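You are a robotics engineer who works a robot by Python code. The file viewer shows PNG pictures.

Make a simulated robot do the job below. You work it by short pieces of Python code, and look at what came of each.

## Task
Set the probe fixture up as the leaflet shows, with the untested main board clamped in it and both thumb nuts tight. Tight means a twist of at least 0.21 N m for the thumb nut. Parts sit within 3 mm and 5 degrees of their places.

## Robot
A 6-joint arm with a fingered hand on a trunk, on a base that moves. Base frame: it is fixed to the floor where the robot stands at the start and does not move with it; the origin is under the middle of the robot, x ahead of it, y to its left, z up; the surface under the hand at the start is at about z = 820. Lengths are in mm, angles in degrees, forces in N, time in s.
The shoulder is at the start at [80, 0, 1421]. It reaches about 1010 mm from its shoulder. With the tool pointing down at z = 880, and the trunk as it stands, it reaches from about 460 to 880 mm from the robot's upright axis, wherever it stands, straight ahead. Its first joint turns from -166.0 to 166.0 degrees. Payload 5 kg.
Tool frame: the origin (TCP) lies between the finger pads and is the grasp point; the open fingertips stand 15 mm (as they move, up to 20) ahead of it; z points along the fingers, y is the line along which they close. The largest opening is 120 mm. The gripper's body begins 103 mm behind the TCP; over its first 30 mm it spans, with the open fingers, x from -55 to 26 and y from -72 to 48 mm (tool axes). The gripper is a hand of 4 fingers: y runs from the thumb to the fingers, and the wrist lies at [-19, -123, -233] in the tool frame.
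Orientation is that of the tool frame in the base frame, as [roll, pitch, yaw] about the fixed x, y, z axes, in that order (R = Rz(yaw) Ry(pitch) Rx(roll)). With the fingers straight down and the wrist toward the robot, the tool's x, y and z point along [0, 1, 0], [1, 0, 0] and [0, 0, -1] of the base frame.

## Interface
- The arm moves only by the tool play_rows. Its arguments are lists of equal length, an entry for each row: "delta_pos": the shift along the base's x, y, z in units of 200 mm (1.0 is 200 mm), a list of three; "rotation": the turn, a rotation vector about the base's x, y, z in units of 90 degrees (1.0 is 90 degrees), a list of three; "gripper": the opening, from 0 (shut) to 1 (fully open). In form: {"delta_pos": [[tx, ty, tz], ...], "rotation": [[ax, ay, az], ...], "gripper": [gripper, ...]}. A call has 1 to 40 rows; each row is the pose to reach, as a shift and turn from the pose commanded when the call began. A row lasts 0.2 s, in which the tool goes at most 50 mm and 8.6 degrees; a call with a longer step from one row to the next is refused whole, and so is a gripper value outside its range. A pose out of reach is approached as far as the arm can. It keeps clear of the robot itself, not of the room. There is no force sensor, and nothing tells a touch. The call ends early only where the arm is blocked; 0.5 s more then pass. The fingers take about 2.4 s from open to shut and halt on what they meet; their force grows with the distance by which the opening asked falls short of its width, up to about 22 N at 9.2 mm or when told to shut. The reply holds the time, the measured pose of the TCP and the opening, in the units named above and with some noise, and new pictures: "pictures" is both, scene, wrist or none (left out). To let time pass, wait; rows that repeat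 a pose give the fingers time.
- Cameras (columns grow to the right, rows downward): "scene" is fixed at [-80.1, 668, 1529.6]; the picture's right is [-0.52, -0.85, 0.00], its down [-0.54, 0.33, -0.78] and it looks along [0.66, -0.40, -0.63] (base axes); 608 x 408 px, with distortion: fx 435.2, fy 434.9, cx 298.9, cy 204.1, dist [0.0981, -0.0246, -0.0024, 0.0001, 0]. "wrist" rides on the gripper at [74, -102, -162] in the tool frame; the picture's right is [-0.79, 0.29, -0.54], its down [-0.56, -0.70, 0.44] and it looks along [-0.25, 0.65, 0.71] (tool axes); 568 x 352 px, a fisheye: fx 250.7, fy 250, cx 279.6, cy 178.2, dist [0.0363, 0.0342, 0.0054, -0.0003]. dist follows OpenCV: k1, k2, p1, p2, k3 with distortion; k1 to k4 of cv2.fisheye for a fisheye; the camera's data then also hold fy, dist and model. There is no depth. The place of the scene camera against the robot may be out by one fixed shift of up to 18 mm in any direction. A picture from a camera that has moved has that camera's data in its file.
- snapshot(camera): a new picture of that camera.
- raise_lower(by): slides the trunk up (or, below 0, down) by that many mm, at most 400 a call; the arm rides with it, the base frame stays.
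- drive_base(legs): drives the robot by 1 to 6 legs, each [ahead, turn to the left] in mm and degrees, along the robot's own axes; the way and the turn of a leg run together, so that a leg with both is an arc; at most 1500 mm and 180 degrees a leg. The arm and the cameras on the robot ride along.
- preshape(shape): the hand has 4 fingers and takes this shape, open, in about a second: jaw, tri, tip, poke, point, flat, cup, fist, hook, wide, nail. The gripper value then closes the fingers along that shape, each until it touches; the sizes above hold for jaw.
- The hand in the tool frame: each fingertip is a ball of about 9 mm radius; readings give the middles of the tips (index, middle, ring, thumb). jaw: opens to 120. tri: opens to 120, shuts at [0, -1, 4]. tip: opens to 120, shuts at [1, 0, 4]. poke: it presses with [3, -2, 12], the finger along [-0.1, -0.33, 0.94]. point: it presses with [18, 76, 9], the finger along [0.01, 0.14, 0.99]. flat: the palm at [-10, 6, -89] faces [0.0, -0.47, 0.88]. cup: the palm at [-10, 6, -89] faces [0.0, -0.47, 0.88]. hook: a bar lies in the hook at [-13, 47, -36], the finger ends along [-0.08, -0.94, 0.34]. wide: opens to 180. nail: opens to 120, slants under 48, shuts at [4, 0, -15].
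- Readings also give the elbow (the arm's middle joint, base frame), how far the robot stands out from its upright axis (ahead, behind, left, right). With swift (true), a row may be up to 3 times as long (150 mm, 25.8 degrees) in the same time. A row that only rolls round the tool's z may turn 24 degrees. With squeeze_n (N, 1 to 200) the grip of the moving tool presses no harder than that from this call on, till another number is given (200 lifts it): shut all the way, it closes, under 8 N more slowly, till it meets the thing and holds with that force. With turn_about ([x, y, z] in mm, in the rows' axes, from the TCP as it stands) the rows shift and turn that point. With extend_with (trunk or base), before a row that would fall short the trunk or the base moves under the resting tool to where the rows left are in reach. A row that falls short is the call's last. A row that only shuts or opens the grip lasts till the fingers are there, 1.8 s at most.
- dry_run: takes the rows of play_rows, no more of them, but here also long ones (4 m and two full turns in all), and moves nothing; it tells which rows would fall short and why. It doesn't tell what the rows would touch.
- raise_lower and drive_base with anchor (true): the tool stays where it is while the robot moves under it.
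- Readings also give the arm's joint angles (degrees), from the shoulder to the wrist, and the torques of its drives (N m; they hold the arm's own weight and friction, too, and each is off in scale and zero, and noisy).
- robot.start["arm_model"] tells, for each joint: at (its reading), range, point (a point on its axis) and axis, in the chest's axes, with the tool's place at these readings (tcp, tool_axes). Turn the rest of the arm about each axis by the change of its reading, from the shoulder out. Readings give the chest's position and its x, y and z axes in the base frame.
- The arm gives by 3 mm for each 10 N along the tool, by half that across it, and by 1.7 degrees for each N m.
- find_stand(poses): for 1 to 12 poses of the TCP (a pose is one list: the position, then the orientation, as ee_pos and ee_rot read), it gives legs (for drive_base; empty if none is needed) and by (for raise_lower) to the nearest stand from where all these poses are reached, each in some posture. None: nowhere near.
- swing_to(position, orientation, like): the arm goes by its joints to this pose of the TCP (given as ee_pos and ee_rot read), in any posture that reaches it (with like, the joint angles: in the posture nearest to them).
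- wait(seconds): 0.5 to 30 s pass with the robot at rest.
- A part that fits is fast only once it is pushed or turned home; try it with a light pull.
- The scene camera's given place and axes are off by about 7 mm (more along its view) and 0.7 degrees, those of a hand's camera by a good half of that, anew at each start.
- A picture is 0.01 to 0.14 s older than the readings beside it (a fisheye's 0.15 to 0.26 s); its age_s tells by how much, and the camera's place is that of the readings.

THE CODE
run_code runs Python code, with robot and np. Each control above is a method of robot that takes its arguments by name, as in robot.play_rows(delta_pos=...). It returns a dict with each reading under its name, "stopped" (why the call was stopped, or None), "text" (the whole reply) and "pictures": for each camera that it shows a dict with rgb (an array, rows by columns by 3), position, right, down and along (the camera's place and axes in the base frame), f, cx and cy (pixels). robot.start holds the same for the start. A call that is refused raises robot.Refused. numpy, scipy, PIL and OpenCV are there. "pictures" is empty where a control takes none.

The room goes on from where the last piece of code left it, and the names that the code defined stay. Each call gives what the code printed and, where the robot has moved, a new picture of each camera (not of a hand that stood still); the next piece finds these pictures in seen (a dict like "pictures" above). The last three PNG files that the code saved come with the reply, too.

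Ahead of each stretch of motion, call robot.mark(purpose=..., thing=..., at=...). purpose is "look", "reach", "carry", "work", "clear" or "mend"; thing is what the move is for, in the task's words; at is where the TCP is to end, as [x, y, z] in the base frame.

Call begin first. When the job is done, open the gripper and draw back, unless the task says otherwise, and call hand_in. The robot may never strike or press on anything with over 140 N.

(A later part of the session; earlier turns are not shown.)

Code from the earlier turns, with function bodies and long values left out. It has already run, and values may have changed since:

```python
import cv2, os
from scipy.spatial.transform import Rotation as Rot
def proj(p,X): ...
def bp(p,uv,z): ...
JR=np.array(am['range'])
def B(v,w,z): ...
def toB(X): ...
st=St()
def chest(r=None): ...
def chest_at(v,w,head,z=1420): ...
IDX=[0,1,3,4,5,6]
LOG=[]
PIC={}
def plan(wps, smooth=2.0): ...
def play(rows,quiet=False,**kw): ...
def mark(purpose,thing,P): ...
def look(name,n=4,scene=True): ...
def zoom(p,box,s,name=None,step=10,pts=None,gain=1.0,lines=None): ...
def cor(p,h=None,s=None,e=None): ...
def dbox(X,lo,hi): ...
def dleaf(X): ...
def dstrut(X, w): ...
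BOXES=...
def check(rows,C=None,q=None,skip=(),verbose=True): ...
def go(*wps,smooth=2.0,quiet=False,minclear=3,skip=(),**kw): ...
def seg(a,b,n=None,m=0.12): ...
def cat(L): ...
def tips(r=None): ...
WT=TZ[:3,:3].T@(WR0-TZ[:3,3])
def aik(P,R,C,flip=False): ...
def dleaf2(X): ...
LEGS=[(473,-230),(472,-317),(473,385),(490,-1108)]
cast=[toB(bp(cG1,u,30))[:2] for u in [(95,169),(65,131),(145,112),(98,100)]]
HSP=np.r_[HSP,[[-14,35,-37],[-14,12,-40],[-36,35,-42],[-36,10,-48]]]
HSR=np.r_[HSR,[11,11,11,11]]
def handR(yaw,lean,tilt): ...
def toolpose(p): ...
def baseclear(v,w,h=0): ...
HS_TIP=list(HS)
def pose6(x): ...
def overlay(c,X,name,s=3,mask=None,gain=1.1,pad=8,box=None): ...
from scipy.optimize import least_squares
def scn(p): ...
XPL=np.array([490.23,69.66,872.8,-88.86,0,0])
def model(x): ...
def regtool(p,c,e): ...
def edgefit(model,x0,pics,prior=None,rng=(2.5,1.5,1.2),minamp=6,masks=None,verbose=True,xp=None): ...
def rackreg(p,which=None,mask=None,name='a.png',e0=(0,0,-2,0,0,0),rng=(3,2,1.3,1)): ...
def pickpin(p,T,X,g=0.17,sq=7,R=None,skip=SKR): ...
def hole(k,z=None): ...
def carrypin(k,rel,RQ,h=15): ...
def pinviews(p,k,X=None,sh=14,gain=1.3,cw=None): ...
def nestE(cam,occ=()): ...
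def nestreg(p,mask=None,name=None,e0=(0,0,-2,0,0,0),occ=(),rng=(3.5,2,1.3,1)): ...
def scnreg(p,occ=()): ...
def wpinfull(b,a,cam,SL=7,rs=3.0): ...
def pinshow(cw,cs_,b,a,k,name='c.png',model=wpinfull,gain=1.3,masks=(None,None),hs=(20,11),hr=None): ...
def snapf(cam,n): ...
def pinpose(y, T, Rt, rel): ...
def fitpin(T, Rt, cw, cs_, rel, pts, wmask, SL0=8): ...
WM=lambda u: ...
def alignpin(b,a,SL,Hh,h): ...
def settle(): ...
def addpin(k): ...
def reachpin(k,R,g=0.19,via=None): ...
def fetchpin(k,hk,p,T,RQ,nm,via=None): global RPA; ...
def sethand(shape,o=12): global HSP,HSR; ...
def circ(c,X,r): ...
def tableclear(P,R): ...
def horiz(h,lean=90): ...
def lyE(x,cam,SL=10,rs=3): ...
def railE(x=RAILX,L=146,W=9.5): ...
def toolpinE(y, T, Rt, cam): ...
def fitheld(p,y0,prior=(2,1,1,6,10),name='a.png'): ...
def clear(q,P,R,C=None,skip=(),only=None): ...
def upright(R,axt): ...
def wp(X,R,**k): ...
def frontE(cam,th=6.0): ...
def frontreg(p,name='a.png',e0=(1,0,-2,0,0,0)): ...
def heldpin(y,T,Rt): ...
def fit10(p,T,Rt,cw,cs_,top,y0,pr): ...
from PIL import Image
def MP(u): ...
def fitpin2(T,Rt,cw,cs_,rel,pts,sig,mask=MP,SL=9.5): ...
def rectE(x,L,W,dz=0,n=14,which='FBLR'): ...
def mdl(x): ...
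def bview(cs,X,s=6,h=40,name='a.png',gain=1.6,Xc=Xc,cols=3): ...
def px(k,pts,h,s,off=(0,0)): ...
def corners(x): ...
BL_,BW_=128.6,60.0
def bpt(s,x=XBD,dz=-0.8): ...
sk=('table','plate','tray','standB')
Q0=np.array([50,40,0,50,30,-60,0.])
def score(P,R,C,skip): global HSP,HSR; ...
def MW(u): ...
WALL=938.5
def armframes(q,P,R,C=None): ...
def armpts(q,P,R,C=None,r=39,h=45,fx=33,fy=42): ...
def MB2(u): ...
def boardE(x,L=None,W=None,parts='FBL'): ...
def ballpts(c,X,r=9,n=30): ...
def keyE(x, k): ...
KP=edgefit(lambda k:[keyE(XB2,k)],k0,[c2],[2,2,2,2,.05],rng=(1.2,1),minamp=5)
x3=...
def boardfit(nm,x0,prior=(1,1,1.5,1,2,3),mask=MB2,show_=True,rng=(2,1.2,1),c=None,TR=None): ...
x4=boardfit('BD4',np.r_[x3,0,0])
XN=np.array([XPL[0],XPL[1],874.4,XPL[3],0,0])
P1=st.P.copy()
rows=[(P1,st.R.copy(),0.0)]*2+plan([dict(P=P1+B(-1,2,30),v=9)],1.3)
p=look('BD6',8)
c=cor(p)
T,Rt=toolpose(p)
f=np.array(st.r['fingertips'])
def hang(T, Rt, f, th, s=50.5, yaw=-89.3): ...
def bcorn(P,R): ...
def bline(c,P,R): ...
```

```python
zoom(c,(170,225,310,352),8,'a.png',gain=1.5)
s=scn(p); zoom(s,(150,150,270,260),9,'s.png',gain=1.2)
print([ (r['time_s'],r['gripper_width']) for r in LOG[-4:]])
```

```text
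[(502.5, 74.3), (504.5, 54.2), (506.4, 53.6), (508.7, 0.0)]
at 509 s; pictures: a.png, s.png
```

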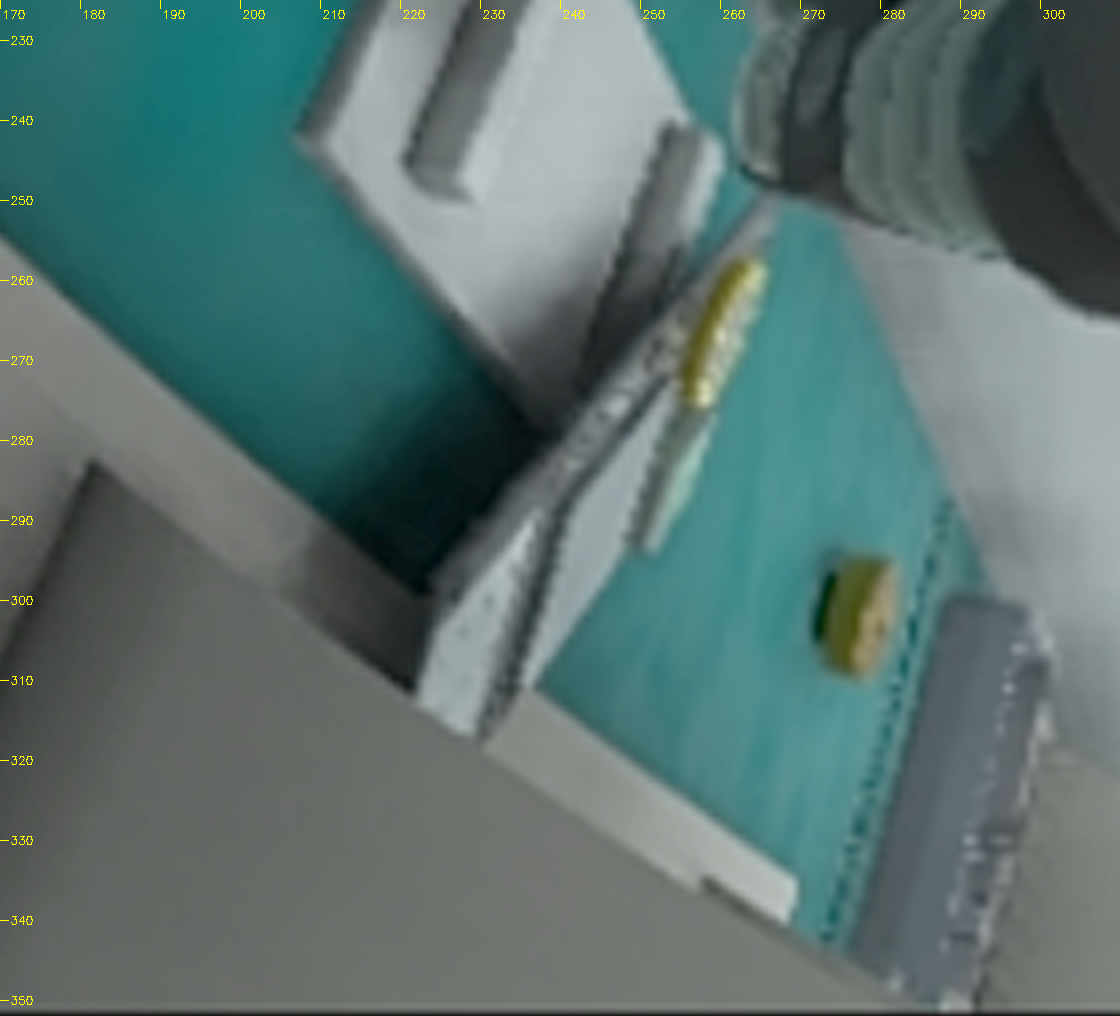

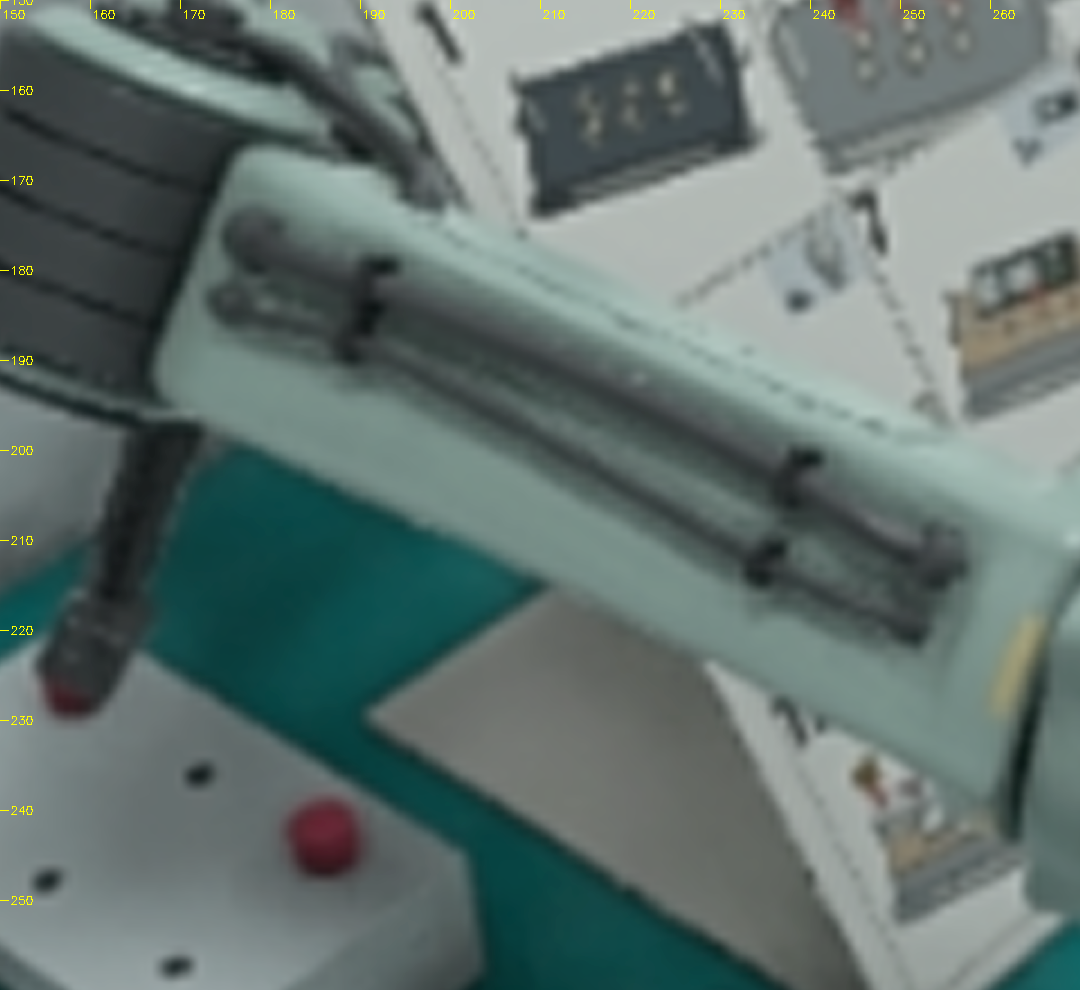

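```python
def orthoObj(c,P,R,x0,x1,y0,y1,z=0,s=7,gain=1.5,grid=10):
    xs=x0+np.arange(int((x1-x0)*s))/s; ys=y1-np.arange(int((y1-y0)*s))/s; X,Y=np.meshgrid(xs,ys)
    uv=proj(c,P+np.c_[X.ravel(),Y.ravel(),np.full(X.size,z)]@R.T).astype(np.float32)
    im=cv2.remap(c['rgb'],uv[:,0].reshape(X.shape),uv[:,1].reshape(X.shape),cv2.INTER_CUBIC)
    im=np.clip(255*(im/255.)**(1/gain),0,255).astype(np.uint8)
    if grid:
        for x_ in np.arange(np.ceil(x0/grid)*grid,x1,grid): cv2.line(im,(int((x_-x0)*s),0),(int((x_-x0)*s),8),(255,255,0)); cv2.putText(im,'%d'%x_,(int((x_-x0)*s)+2,20),0,0.4,(255,255,0))
        for y_ in np.arange(np.ceil(y0/grid)*grid,y1,grid): cv2.line(im,(0,int((y1-y_)*s)),(8,int((y1-y_)*s)),(255,255,0)); cv2.putText(im,'%d'%y_,(10,int((y1-y_)*s)+4),0,0.4,(255,255,0))
    return im
ims=[]; BP={}
for k,w_ in (('K13','FBLR'),('PC1','BR'),('Wh1','BR')):
    ck=cor(PIC[k])
    xk=edgefit(lambda x:[cat([rectE([*x,0,0],BL_,BW_,which=w_),keyE([*x,0,0],KP)])],[867.2,56.6,834,-89.2],[ck],[1.5,1.5,1,.2],rng=(1.5,1.2,1),minamp=3)
    BP[k]=(ck,*pose6([*xk,0,0])); ims.append(orthoObj(*BP[k],-72,72,-36,36,s=6.5))
Image.fromarray(np.vstack(ims)).save('a.png')
```

```text
fit [866.43, 56.9, 833.38, -89.16] n [139] mad px 0.12
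fit [868.06, 55.59, 834.34, -89.3] n [93] mad px 0.12
fit [868.55, 56.6, 834.67, -89.3] n [92] mad px 0.13
at 509 s; pictures: a.png
```

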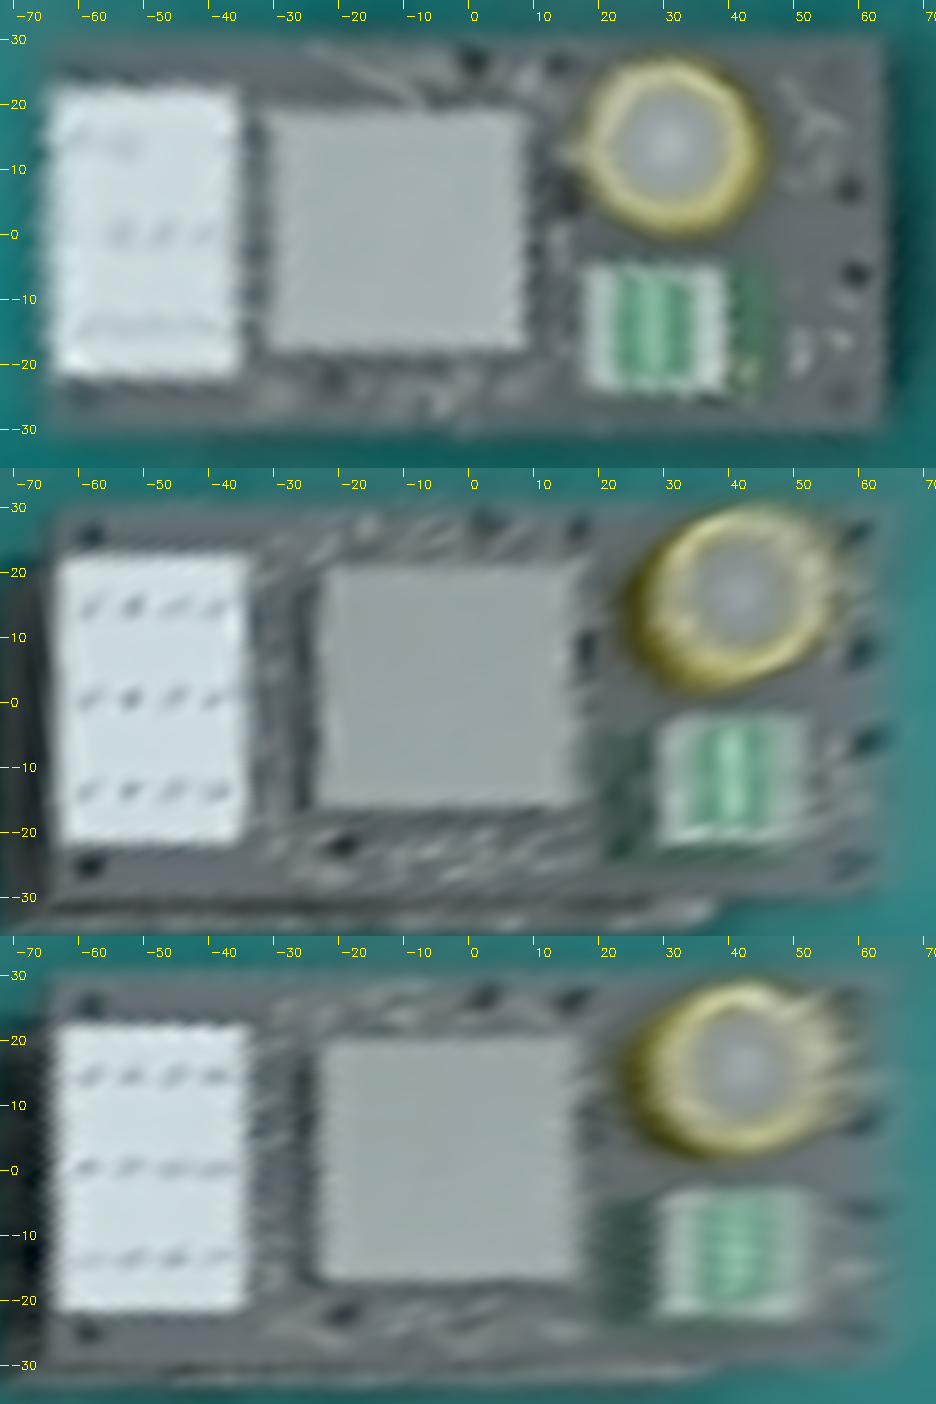

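```python
def boxtop(P,R,x0,x1,y0,y1,h,n=12,which='FBLR'):
    c_=lambda a,b:P+R@np.array([a,b,h]); E=[]
    if 'L' in which: E.append(seg(c_(x0,y0),c_(x0,y1),n))
    if 'R' in which: E.append(seg(c_(x1,y0),c_(x1,y1),n))
    if 'F' in which: E.append(seg(c_(x0,y0),c_(x1,y0),n))
    if 'B' in which: E.append(seg(c_(x0,y1),c_(x1,y1),n))
    return cat(E)
def ringR(P,R,x,y,h,r,n=24):
    t=np.linspace(0,2*np.pi,n,endpoint=False); return P+np.c_[x+r*np.cos(t),y+r*np.sin(t),np.full(n,h)]@R.T, np.c_[-np.sin(t),np.cos(t),0*t]@R.T
def boardAll(x,which='FBLR'):
    P,R=pose6(x); return cat([boxtop(P,R,-BL_/2,BL_/2,-30,30,0,24,which),boxtop(P,R,*KP),boxtop(P,R,-28.5,11,-18.5,18.5,3.45),boxtop(P,R,21.6,43,-24,-5,5,8),ringR(P,R,34.3,12.7,4.8,12.6)])
try: T6,Rt6,c6=rackreg(p,mask=MW,name=None,e0=(0,0,-1.5,0,0,0),rng=(4,2,1.3))
except Exception as e: print(e); c6=c
pts3=np.array([[64.3,30,0],[-64.3,30,0],[-35.3,21.9,.5],[-63.8,21.9,.5],[34.3,12.7,4.8],[11,18.5,3.45],[-28.5,18.5,3.45],[21.6,-24,5]])
uv=np.array([(267,249.7),(223.6,297),(237.3,288.5),(224.5,303),(261.3,266.3),(253.8,274),(241,289),(251.5,293.8)])
for x0 in ([825,30,828,-25,0,-6],[825,20,828,-10,5,-6]):
    def f_(x):
        P,R=pose6(x); return (proj(c6,P+pts3@R.T)-uv).ravel()
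    s_=least_squares(f_,x0); print(s_.x.round(1),s_.fun.round(1))
XF=s_.x; print(toB(bcorn(*pose6(XF))))
for nm,u,z in (('plate FL top',(210.5,243.5),822),('plate FL bottom',(206.8,242),819),('plate BL top',(233,192),822),('rail1 front-left bottom',(220.3,245.5),822),('rail1 front-right bottom',(224,249),822),('rail1 FL top',(226.5,246.5),832),('rail1 FR top',(229,250),832),('rail1 BL top',(243.3,208.5),832),('rail2 BL bottom',(253.3,240),822),('rail2 BL top',(258,241),832),('rail2 BR top',(260.3,244),832),('foot BL corner',(119,207),822),('strut foot',(181.5,282.5),822)):
    print(nm,toB(bp(c6,np.array([u]),z)))
overlay(c6,boardAll(XF)[0],'a.png',9,None,gain=1.5,box=(195,225,300,345))
```

```text
fit [1.1, 1.12, -2.85, -0.04, -0.03, 0.02] n [72] mad px 0.07
tcp registered [866.7 113.3 877.3] minus cmd [ 2.9 -1.3 -1.4]
[842.7 -19.  816.7 -38.9  11.6   0. ] [ 0.5 -1.2  1.1  0.1 -1.   0.3 -0.2 -0.3 -0.8  2.4  0.1 -1.  -0.3 -0.   0.5 -0.3]
[842.7 -19.  816.7 -38.9  11.6   0. ] [ 0.5 -1.2  1.1  0.1 -1.   0.3 -0.2 -0.3 -0.8  2.4  0.1 -1.  -0.3 -0.   0.5 -0.3]
[[811.1  44.3 822.8]
 [774.2  -1.5 810.7]
 [874.3 -82.2 810.6]
 [911.2 -36.5 822.7]
 [811.1  44.3 822.8]]
plate FL top [839.8 110.  822. ]
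plate FL bottom [839.7 111.7 819. ]
plate BL top [896.  112.5 822. ]
rail1 front-left bottom [847.1  92.9 822. ]
rail1 front-right bottom [848.2  83.7 822. ]
rail1 FL top [844.7  99.7 832. ]
rail1 FR top [844.7  92.6 832. ]
rail1 BL top [888.   98.3 832. ]
rail2 BL bottom [892.3  23.2 822. ]
rail2 BL top [887.7  32.6 832. ]
rail2 BR top [889.2  22.1 832. ]
foot BL corner [806. 208. 822.]
strut foot [797.  124.9 822. ]
at 509 s; pictures: a.png
```

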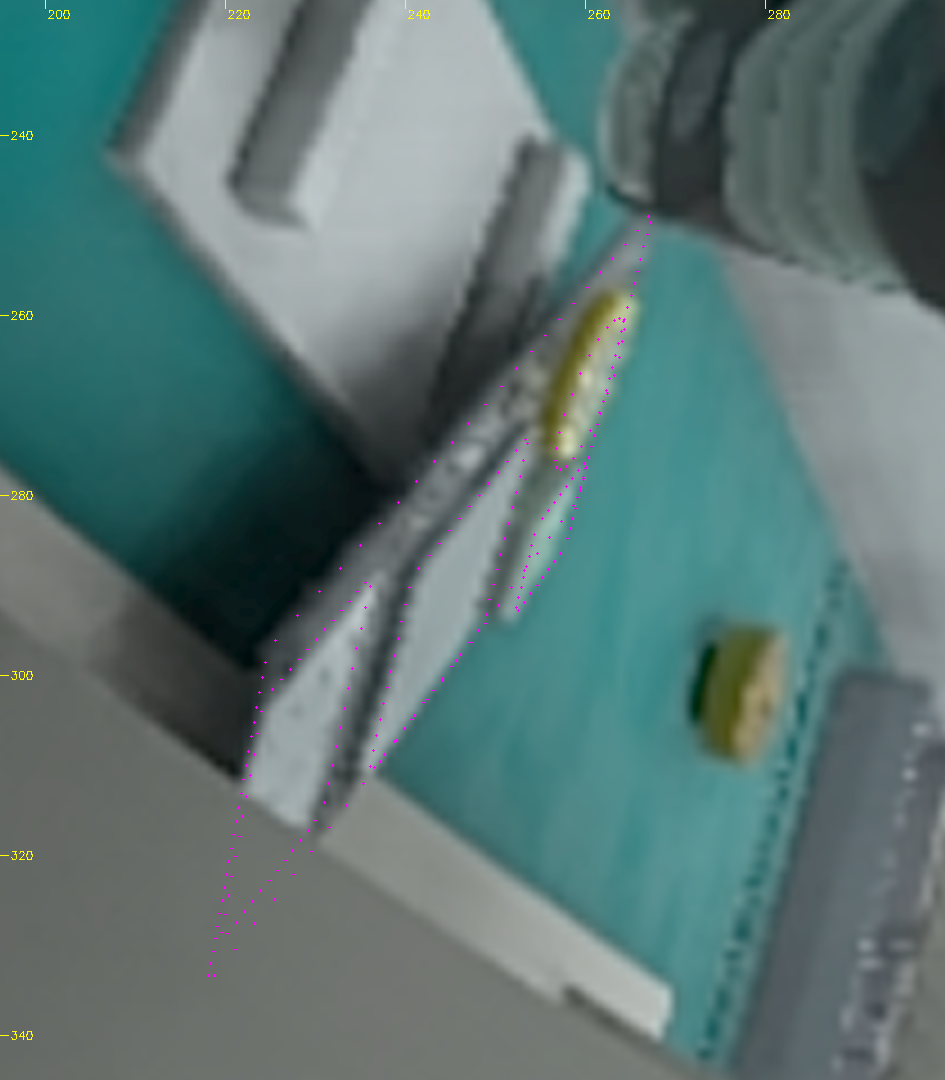

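```python
def MF(u):
    u=np.atleast_2d(u); return u[:,1]<311+(u[:,0]-222)*0.66
def fpose(y):
    # y: v,w,yaw,roll,pitch, height of the lowest of the two front corners above what it rests on
    x=np.array([y[0],y[1],830,y[2],y[3],y[4]]); C4=toB(bcorn(*pose6(x))); low=min(C4[1,2]-823.6,C4[2,2]-820.6); x[2]+=y[5]-low; return x
def md(y):
    P,R=pose6(fpose(y)); return [cat([boxtop(P,R,-BL_/2,BL_/2,-30,30,0,30,'B'),boxtop(P,R,*KP,which='LRB'),boxtop(P,R,-28.5,11,-18.5,18.5,3.45,which='LBF'),boxtop(P,R,21.6,43,-24,-5,5,8,'F'),seg(P+R@[BL_/2,30,0],P+R@[BL_/2,22,0],5)])]
def f_(y):
    P,R=pose6(fpose(np.r_[y,0])); return (proj(c6,P+pts3@R.T)-uv).ravel()
s_=least_squares(f_,[830,0,-39,11,0]); print(s_.x.round(1),s_.fun.round(1))
y=edgefit(md,np.r_[s_.x,0],[c6],[10,10,5,5,5,3],rng=(1.5,1.2,1),masks=[MF],minamp=4); XF=fpose(y); print(XF); print(toB(bcorn(*pose6(XF))))
overlay(c6,boardAll(XF)[0],'a.png',9,None,gain=1.5,box=(195,225,300,345))
Pf,Rf=pose6(XF)
for X in (B(845,22,832),B(845,30,832),B(865,22,832),B(888,22,832),B(841,-2,822)): print(Rf.T@(X-Pf))
```

```text
[834.8   7.5 -41.7   9.3   2. ] [ 0.7 -2.6  0.5 -0.3 -0.8  0.  -0.7  0.3 -0.1  2.2  0.8 -1.5  0.2 -0.1  1.3  2.4]
fit [836.18, 5.63, -40.74, 13.99, 1.98, -4.6] n [96] mad px 0.17
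[836.2   5.6 825.4 -40.7  14.    2. ]
[[806.1  69.2 834.8]
 [768.1  25.1 820.3]
 [866.2 -58.  816. ]
 [904.2 -13.8 830.5]
 [806.1  69.2 834.8]]
[-4.1 19.2  1.9]
[-9.2 25.1  0.2]
[11.2 31.9 -0.8]
[28.7 46.4 -3.8]
[ 8.7 -3.4 -2.4]
at 509 s; pictures: a.png
```

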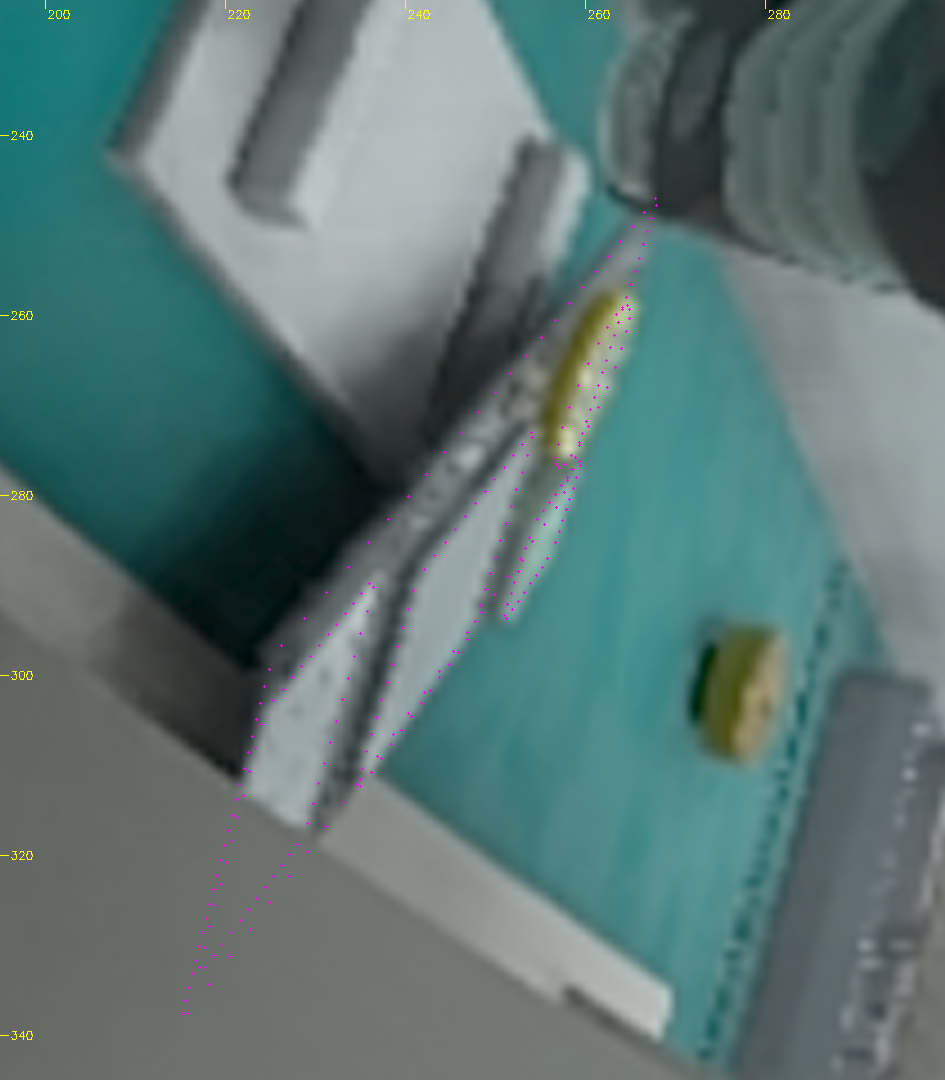

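```python
print(LEGS,cast)
for k in ('K10','K11','K12'):
    r=PIC[k]['r']; P,R=PIC[k]['cmd']; print(k,toB(P),'y axis',toB(R[:,1]*100),'z axis',toB(R[:,2]*100),r['joint angles'],toB(r['chest position']),r['robot x, y, heading'][2]-20)
# base clearance map
ws=list(range(200,-801,-50)); print('    ',ws)
for v in range(-50,301,25): print(v,[int(baseclear(v,w_).min()) for w_ in ws])
```

```text
[(473, -230), (472, -317), (473, 385), (490, -1108)] [array([138.9, 453.2]), array([-72. , 591.7]), array([251. , 858.5]), array([ -7.8, 831.2])]
K10 [ 878.  -90. 1125.] y axis [-42.3  90.6   0. ] z axis [ 34.   15.8 -92.7] [-55.2, 59.2, 0.0, 36.3, 33.2, -68.8, -87.9] [ 241.1 -660.2 1529.3] -15.8
K11 [878. -90. 863.] y axis [-42.3  90.6   0. ] z axis [ 34.   15.8 -92.7] [-55.2, 59.3, 0.0, 36.2, 33.3, -68.6, -88.0] [ 240.1 -660.  1269.4] -15.8
K12 [878.5 -83.  836.7] y axis [-42.3  90.6   0. ] z axis [ 34.   15.8 -92.7] [-55.6, 62.2, 0.0, 25.4, 35.1, -61.9, -92.5] [ 240.3 -659.9 1269.4] -15.8
     [200, 150, 100, 50, 0, -50, -100, -150, -200, -250, -300, -350, -400, -450, -500, -550, -600, -650, -700, -750, -800]
-50 [-54, -13, 31, 75, 121, 167, 169, 161, 158, 158, 157, 157, 160, 169, 182, 199, 220, 245, 273, 273, 248]
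-25 [-68, -25, 19, 65, 112, 158, 145, 136, 133, 133, 132, 132, 136, 144, 158, 176, 198, 224, 252, 252, 226]
0 [-81, -36, 10, 56, 104, 134, 120, 111, 108, 108, 107, 107, 111, 120, 134, 153, 176, 203, 233, 232, 204]
25 [-92, -46, 1, 49, 97, 111, 96, 87, 83, 83, 82, 82, 86, 96, 111, 130, 155, 182, 213, 212, 183]
50 [-102, -54, -6, 43, 92, 87, 72, 62, 58, 58, 57, 57, 61, 71, 87, 108, 133, 162, 195, 192, 162]
75 [-109, -60, -11, 38, 86, 64, 47, 37, 33, 33, 32, 32, 36, 47, 64, 86, 113, 143, 176, 173, 142]
100 [-114, -64, -15, 35, 64, 41, 23, 12, 8, 8, 7, 7, 12, 23, 41, 65, 92, 124, 159, 154, 122]
125 [-116, -66, -17, 33, 43, 18, 0, -12, -17, -17, -18, -18, -13, 0, 19, 43, 73, 106, 142, 136, 102]
150 [-117, -67, -17, 33, 22, -4, -24, -37, -42, -42, -43, -43, -37, -24, -4, 23, 53, 88, 125, 118, 83]
175 [-114, -65, -15, 34, 1, -26, -48, -62, -67, -67, -68, -68, -62, -47, -25, 2, 35, 71, 110, 102, 65]
200 [-110, -61, -12, 16, -18, -48, -71, -86, -92, -92, -93, -93, -86, -70, -47, -17, 17, 55, 95, 86, 48]
225 [-103, -55, -6, -1, -37, -68, -94, -110, -117, -117, -118, -118, -111, -93, -68, -36, 0, 40, 81, 70, 31]
250 [-93, -51, -13, -17, -55, -89, -116, -135, -142, -142, -143, -143, -135, -115, -87, -54, -15, 26, 69, 56, 15]
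275 [-104, -68, -28, -32, -72, -108, -138, -158, -167, -167, -168, -168, -158, -137, -106, -70, -30, 13, 57, 43, 1]
300 [-122, -83, -41, -45, -87, -126, -159, -182, -192, -192, -193, -193, -182, -158, -124, -85, -43, 1, 47, 32, -12]
at 509 s; pictures: none, as the robot has not moved
```

```python
XF=np.array([833.5,11.5,828.5,-41,13,1.5])
def nailhand(o):
    global HSP,HSR
    h=o/2+9; L=[((3,-h,-9),11),((3,h,-9),11),((2,-h-17,-22),12),((2,h+16,-23),11),((1,-0.6*h-32,-55),15.5),((2,0.5*h+35,-48),12)]+HS_TIP[6:]
    HSP=np.array([a for a,b in L],float); HSR=np.array([b for a,b in L],float)
nailhand(66)
def handclear(P,R,rw=48):
    X=toB(np.r_[[P+R@WT],P+HSP@R.T]); r=np.r_[rw,HSR]
    D=dict(leaf=dleaf(X)-r,sL=dstrut(X,122)-r,sR=dstrut(X,-130)-r,wall=WALL-0.02*X[:,1]-X[:,0]-r,nutB=dbox(X,*BOXES['nutB'])-r)
    m={k:(round(float(v.min()),1),int(v.argmin())) for k,v in D.items()}; k=min(m,key=lambda k:m[k][0]); return m[k][0],k,m[k][1]
Pf,Rf=pose6(XF)
for xg in (0,20,40):
    for psi in (49,60,75,90):
        row=[]
        for lean in (0,-10,-20,-30,-40):
            R=handR(psi,lean,-12 if psi<70 else -8); P=Pf+Rf@[xg,0,9]-R@np.array([3,0,-9.]); row.append(handclear(P,R))
        print(xg,psi,row)
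```

```text
0 49 [(-48.0, 'leaf', 0), (-24.6, 'leaf', 0), (-22.0, 'leaf', 22), (-10.5, 'leaf', 22), (-11.2, 'sR', 22)]
0 60 [(-25.1, 'leaf', 0), (-22.0, 'leaf', 22), (-10.2, 'leaf', 22), (-7.6, 'sR', 22), (3.2, 'wall', 16)]
0 75 [(-19.0, 'leaf', 22), (-5.3, 'sR', 22), (8.1, 'sR', 22), (-16.6, 'wall', 0), (-42.5, 'wall', 0)]
0 90 [(-18.7, 'sR', 22), (3.3, 'wall', 0), (-30.1, 'wall', 0), (-60.8, 'wall', 0), (-87.8, 'wall', 0)]
20 49 [(-36.4, 'leaf', 0), (-21.4, 'leaf', 22), (-14.3, 'leaf', 22), (-10.4, 'sR', 22), (-0.8, 'wall', 16)]
20 60 [(-22.0, 'leaf', 22), (-13.7, 'leaf', 22), (-13.1, 'sR', 22), (-2.4, 'wall', 16), (-11.7, 'wall', 16)]
20 75 [(-11.3, 'sR', 22), (-7.1, 'sR', 22), (-2.0, 'wall', 0), (-31.5, 'wall', 0), (-57.4, 'wall', 0)]
20 90 [(-2.4, 'sR', 22), (-11.6, 'wall', 0), (-45.0, 'wall', 0), (-75.7, 'wall', 0), (-102.7, 'wall', 0)]
40 49 [(-23.0, 'leaf', 0), (-15.2, 'leaf', 22), (-6.0, 'sR', 22), (-7.6, 'wall', 16), (-15.7, 'wall', 16)]
40 60 [(-13.6, 'leaf', 22), (-13.0, 'sR', 22), (-5.9, 'wall', 16), (-17.3, 'wall', 16), (-26.6, 'wall', 16)]
40 75 [(-21.7, 'sR', 22), (-0.9, 'wall', 16), (-16.9, 'wall', 0), (-46.4, 'wall', 0), (-72.3, 'wall', 0)]
40 90 [(8.7, 'wall', 0), (-26.5, 'wall', 0), (-59.9, 'wall', 0), (-90.6, 'wall', 0), (-117.6, 'wall', 0)]
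at 509 s; pictures: none, as the robot has not moved
```

```python
Image.fromarray(np.vstack([PIC['K12']['scene']['rgb'],PIC['K16']['scene']['rgb']])).resize((912,1224),Image.LANCZOS).save('s.png')
for k in ['M%d'%i for i in range(1,14)]+['K14','K15','K16','R0','K17','K18','K19','P0','P1']:
    r=PIC[k].get('r')
    if r: print(k,r['time_s'],r['shape'],r['gripper_width'],toB(r['chest position']),round(r['robot x, y, heading'][2]-20,1),r['stands out'])
ims=[]
for k in ['M%d'%i for i in range(1,14)]:
    r=PIC[k].get('r')
    if r and r['shape']=='nail':
        im=zoom(PIC[k],(225,160,335,320),3.5,gain=1.5,step=0); cv2.putText(im,'%s %.0f'%(k,r['gripper_width']),(5,20),0,0.6,(255,255,0),2); ims.append(im)
while len(ims)%4: ims.append(np.zeros_like(ims[0]))
Image.fromarray(np.vstack([np.hstack(ims[i:i+4]) for i in range(0,min(8,len(ims)),4)])).save('a.png')
```

```text
M1 402.6 nail 16.0 [  -4.1   69.3 1372.8] 53.4 [673.0, 296.0, 338.0, 462.0]
M2 406.9 nail 52.1 [  -4.    69.2 1372.8] 53.4 [663.0, 296.0, 338.0, 458.0]
M3 409.2 nail 101.1 [  -4.    69.2 1372.8] 53.4 [678.0, 296.0, 338.0, 462.0]
M4 412.6 nail 101.1 [  -4.    69.1 1372.8] 53.4 [685.0, 296.0, 338.0, 455.0]
M5 415.7 nail 98.3 [  -3.7   69.4 1373.6] 53.4 [687.0, 296.0, 338.0, 454.0]
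M6 422.4 nail 19.0 [  -3.9   69.3 1373.7] 53.4 [696.0, 296.0, 338.0, 467.0]
M7 424.7 nail 8.7 [  -3.8   69.4 1373.7] 53.4 [695.0, 296.0, 338.0, 461.0]
M8 426.3 nail 5.5 [  -3.9   69.3 1373.7] 53.4 [695.0, 296.0, 338.0, 460.0]
M9 430.1 nail 5.5 [  -3.6   68.7 1240.4] 53.4 [688.0, 296.0, 338.0, 456.0]
M10 437.8 nail 5.5 [  -3.8   68.5 1240.5] 53.4 [313.0, 296.0, 338.0, 394.0]
M11 440.0 nail 5.5 [  -3.8   68.5 1240.5] 53.4 [314.0, 296.0, 338.0, 394.0]
M12 440.8 nail 5.5 [  -3.8   68.5 1240.5] 53.4 [314.0, 296.0, 338.0, 394.0]
M13 444.5 nail 21.1 [  -3.8   68.5 1240.5] 53.4 [318.0, 296.0, 338.0, 401.0]
K14 255.7 tip 17.5 [ 239.7 -660.3 1539.7] -15.8 [296.0, 296.0, 742.0, 338.0]
K15 257.3 tip 17.2 [ 239.8 -660.2 1539.7] -15.8 [296.0, 296.0, 736.0, 338.0]
K16 258.7 tip 17.2 [ 239.8 -660.3 1539.7] -15.8 [296.0, 296.0, 736.0, 338.0]
R0 258.7 tip 17.2 [ 239.8 -660.3 1539.7] -15.8 [296.0, 296.0, 736.0, 338.0]
K17 261.2 tip 17.7 [ 239.4 -660.2 1539.8] -15.8 [296.0, 296.0, 729.0, 338.0]
K18 262.7 tip 19.9 [ 239.8 -660.2 1539.7] -15.8 [296.0, 296.0, 729.0, 338.0]
K19 267.0 tip 30.7 [ 239.9 -660.6 1539.7] -15.8 [296.0, 296.0, 759.0, 338.0]
P0 332.8 tip 30.7 [  -4.    69.2 1539.9] 53.3 [296.0, 296.0, 338.0, 501.0]
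P1 337.2 jaw 105.9 [  -4.    69.1 1539.9] 53.4 [628.0, 296.0, 338.0, 431.0]
at 509 s; pictures: s.png, a.png
```

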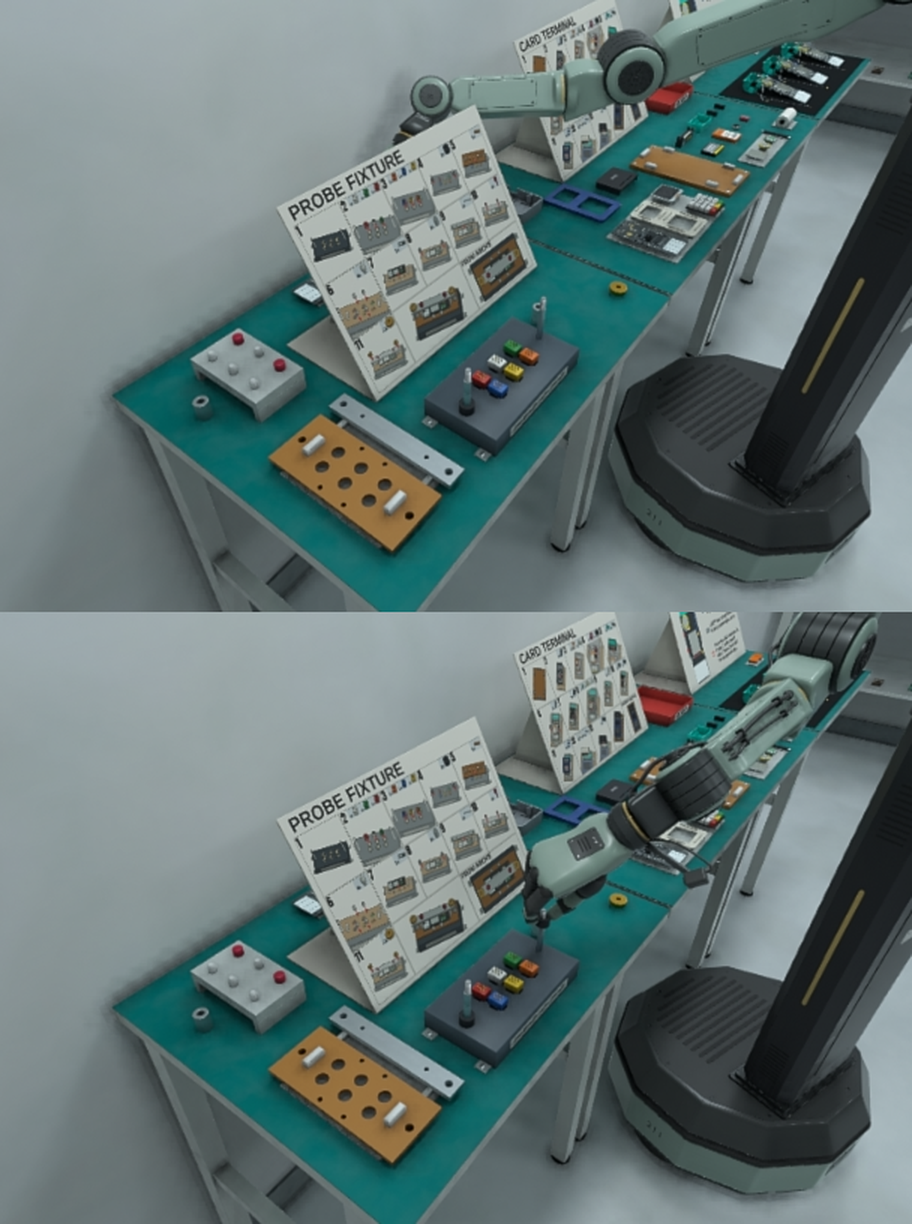

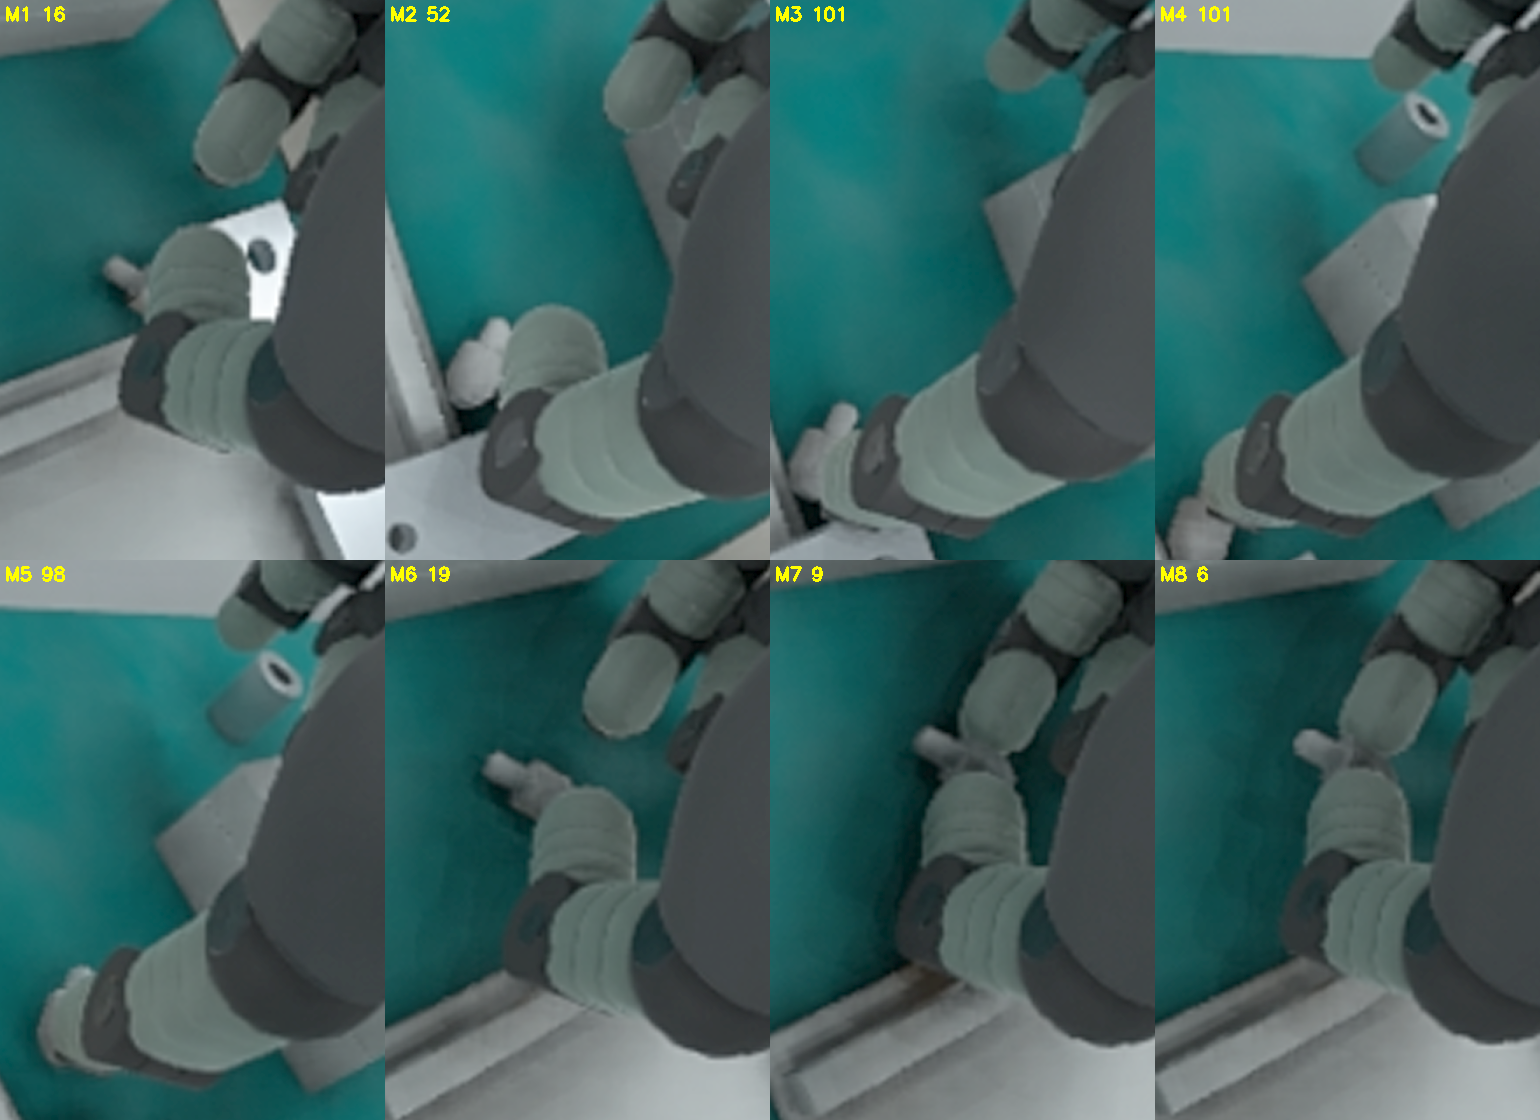

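```python
_t=np.linspace(0,2*np.pi,24,endpoint=False)
ARM=np.array([[37*np.cos(a),y,37*np.sin(a)] for y in (-37,0,37) for a in _t]+[[sx*32,sy*34,z] for sx,sy in ((-1,-.7),(-1,.7),(1,-.7),(1,.7),(-.7,1),(.7,1),(-.7,-1),(.7,-1),(0,1),(0,-1),(1,0),(-1,0)) for z in np.linspace(30,230,26)]+[[46*np.cos(a),46*np.sin(a),z] for z in (235,260,285,310) for a in _t[::2]])
def nailhand(o):
    global HSP,HSR
    h=o/2+9; zt=-11.5+max(0,o-52)*0.45; L=[((3,-h,zt),10),((3,h,zt),10),((2,-h-19,-24),12),((2,h+17,-24),11),((1,-0.6*h-32,-55),15.5),((2,0.5*h+35,-48),12)]+HS_TIP[6:20]+[((74,-102,-162),12),((79,-112,-172),18),((50,-100,-170),10),((25,-90,-170),10)]
    HSP=np.array([a for a,b in L],float); HSR=np.array([b for a,b in L],float)
def fine(P,R,C,q0=None,extra=()):
    best=None
    for fl in (False,True):
        q,over=aik(P,R,C,fl); viol=np.maximum(np.maximum(JR[:,0]+3-q,q-JR[:,1]+3),0)[IDX].sum()+over+max(0,18-q[3])
        d=np.abs(q-(Q0 if q0 is None else q0)).sum()
        if best is None or d<best[0]: best=(d,q,viol)
    d,q,viol=best
    if viol>0: return -viol-50,'reach',0,q
    W,A=armframes(q,P,R,C); X=toB(np.r_[W+ARM@A.T,P+HSP@R.T]); r=np.r_[np.zeros(len(ARM)),HSR]
    D=dict(leaf=dleaf(X)-r,sR=dstrut(X,-130)-r,sL=dstrut(X,122)-r,wall=WALL-0.02*X[:,1]-X[:,0]-r,leaf2=dleaf2(X)-r)
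    for k in extra: D[k]=dbox(X,*BOXES[k])-r
    # the leaflet's rim must not lie inside the forearm either
    rim=np.r_[seg(B(767,-216,1084),B(767,208,1084),60)[0],seg(B(690,-216,950),B(767,-216,1084),24)[0],seg(B(690,208,950),B(767,208,1084),24)[0]]
    Y=(rim-W)@A; dr=np.hypot(np.hypot(Y[:,0],Y[:,1]),np.maximum(np.maximum(-Y[:,2],Y[:,2]-340),0))-33
    m={k:(round(float(v.min()),1),int(v.argmin())-len(ARM)) for k,v in D.items()}; m['rim']=(round(float(dr.min()),1),0); k=min(m,key=lambda k:m[k][0]); return m[k][0],k,m[k][1],q
sethand('tip',26); r=PIC['K12']['r']; print('K12',fine(*PIC['K12']['cmd'],chest(r),np.array(r['joint angles'])))
nailhand(58); Q0=np.array([0,55,0,40,30,-60,-60.])
NT=np.array([2.5,-0.5,-11.5])
stands=[(275,-660,45),(290,-700,45),(255,-625,45)]
print([baseclear(*s[:2]).min() for s in stands])
for xg in (50,40,25,0):
    res=[]
    for S in stands:
        for z in (1150,1220,1280,1340):
            C=chest_at(*S,z)
            for psi in (49,55,62,70,78):
                for lean in (-25,-18,-12,-6,0):
                    for tilt in (-16,-12):
                        R=handR(psi,lean,tilt); P=Pf+Rf@[xg,0,8]-R@NT; a=fine(P,R,C); res.append((a[0],a[1],a[2],S,z,psi,lean,tilt,np.round(a[3]).tolist()))
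    res.sort(key=lambda t:-t[0]); print('x',xg); [print('  ',t) for t in res[:3]]
    [print('   best at psi',ps,next(t for t in res if t[5]==ps)) for ps in (49,55,62)]
```

```text
K12 (25.0, 'wall', -412, array([-55.7,  62.4,   0. ,  24.7,  35.2, -61.4, -92.7]))
[np.float64(22.0), np.float64(51.0), np.float64(2.0)]
x 50
   (3.0, 'wall', 13, (275, -660, 45), 1150, 49, -12, -16, [4.0, 42.0, 0.0, 77.0, 15.0, -67.0, -1.0])
   (3.0, 'wall', 13, (290, -700, 45), 1150, 49, -12, -16, [0.0, 45.0, 0.0, 72.0, 12.0, -64.0, 2.0])
   (2.9, 'sR', 20, (275, -660, 45), 1150, 78, 0, -16, [7.0, 49.0, 0.0, 65.0, 33.0, -72.0, -39.0])
   best at psi 49 (3.0, 'wall', 13, (275, -660, 45), 1150, 49, -12, -16, [4.0, 42.0, 0.0, 77.0, 15.0, -67.0, -1.0])
   best at psi 55 (1.0, 'leaf', -225, (275, -660, 45), 1150, 55, -6, -12, [4.0, 46.0, 0.0, 72.0, 15.0, -71.0, -9.0])
   best at psi 62 (-3.4, 'sR', 21, (275, -660, 45), 1150, 62, 0, -12, [4.0, 47.0, 0.0, 71.0, 16.0, -72.0, -19.0])
x 40
   (4.0, 'sR', 21, (275, -660, 45), 1150, 78, -6, -16, [8.0, 51.0, 0.0, 61.0, 37.0, -72.0, -36.0])
   (4.0, 'sR', 21, (275, -660, 45), 1220, 78, -6, -16, [8.0, 48.0, 0.0, 54.0, 39.0, -65.0, -43.0])
   (4.0, 'sR', 21, (275, -660, 45), 1280, 78, -6, -16, [8.0, 48.0, 0.0, 44.0, 43.0, -57.0, -50.0])
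   best at psi 49 (3.2, 'wall', 13, (275, -660, 45), 1150, 49, -18, -12, [5.0, 45.0, 0.0, 73.0, 20.0, -70.0, 1.0])
   best at psi 55 (3.2, 'sR', 21, (275, -660, 45), 1150, 55, -12, -12, [4.0, 46.0, 0.0, 71.0, 20.0, -71.0, -7.0])
   best at psi 62 (0.0, 'leaf', -226, (290, -700, 45), 1150, 62, 0, -12, [-1.0, 49.0, 0.0, 66.0, 13.0, -68.0, -16.0])
x 25
   (5.5, 'sR', 21, (275, -660, 45), 1150, 78, -12, -12, [7.0, 55.0, 0.0, 54.0, 38.0, -75.0, -34.0])
   (5.5, 'sR', 21, (275, -660, 45), 1220, 78, -12, -12, [7.0, 53.0, 0.0, 46.0, 40.0, -67.0, -40.0])
   (5.5, 'sR', 21, (275, -660, 45), 1280, 78, -12, -12, [7.0, 54.0, 0.0, 33.0, 44.0, -59.0, -48.0])
   best at psi 49 (3.6, 'sR', 21, (275, -660, 45), 1150, 49, -25, -12, [5.0, 44.0, 0.0, 72.0, 25.0, -68.0, 3.0])
   best at psi 55 (4.1, 'sR', 21, (275, -660, 45), 1150, 55, -18, -12, [5.0, 46.0, 0.0, 70.0, 24.0, -70.0, -5.0])
   best at psi 62 (-1.0, 'sR', 21, (275, -660, 45), 1150, 62, -12, -12, [5.0, 48.0, 0.0, 68.0, 25.0, -72.0, -14.0])
x 0
   (6.7, 'wall', -412, (290, -700, 45), 1220, 78, -25, -16, [5.0, 61.0, 0.0, 24.0, 54.0, -59.0, -44.0])
   (5.6, 'wall', -412, (255, -625, 45), 1220, 78, -25, -16, [11.0, 54.0, 0.0, 39.0, 53.0, -68.0, -41.0])
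   (5.2, 'wall', -412, (275, -660, 45), 1220, 78, -25, -16, [8.0, 55.0, 0.0, 36.0, 52.0, -65.0, -40.0])
   best at psi 49 (-8.3, 'leaf', 21, (275, -660, 45), 1150, 49, -25, -12, [3.0, 44.0, 0.0, 73.0, 23.0, -68.0, 6.0])
   best at psi 55 (1.1, 'leaf', 21, (275, -660, 45), 1150, 55, -25, -12, [4.0, 46.0, 0.0, 69.0, 29.0, -69.0, -2.0])
   best at psi 62 (0.4, 'leaf', 21, (275, -660, 45), 1150, 62, -18, -12, [4.0, 48.0, 0.0, 66.0, 29.0, -71.0, -11.0])
at 509 s; pictures: none, as the robot has not moved
```

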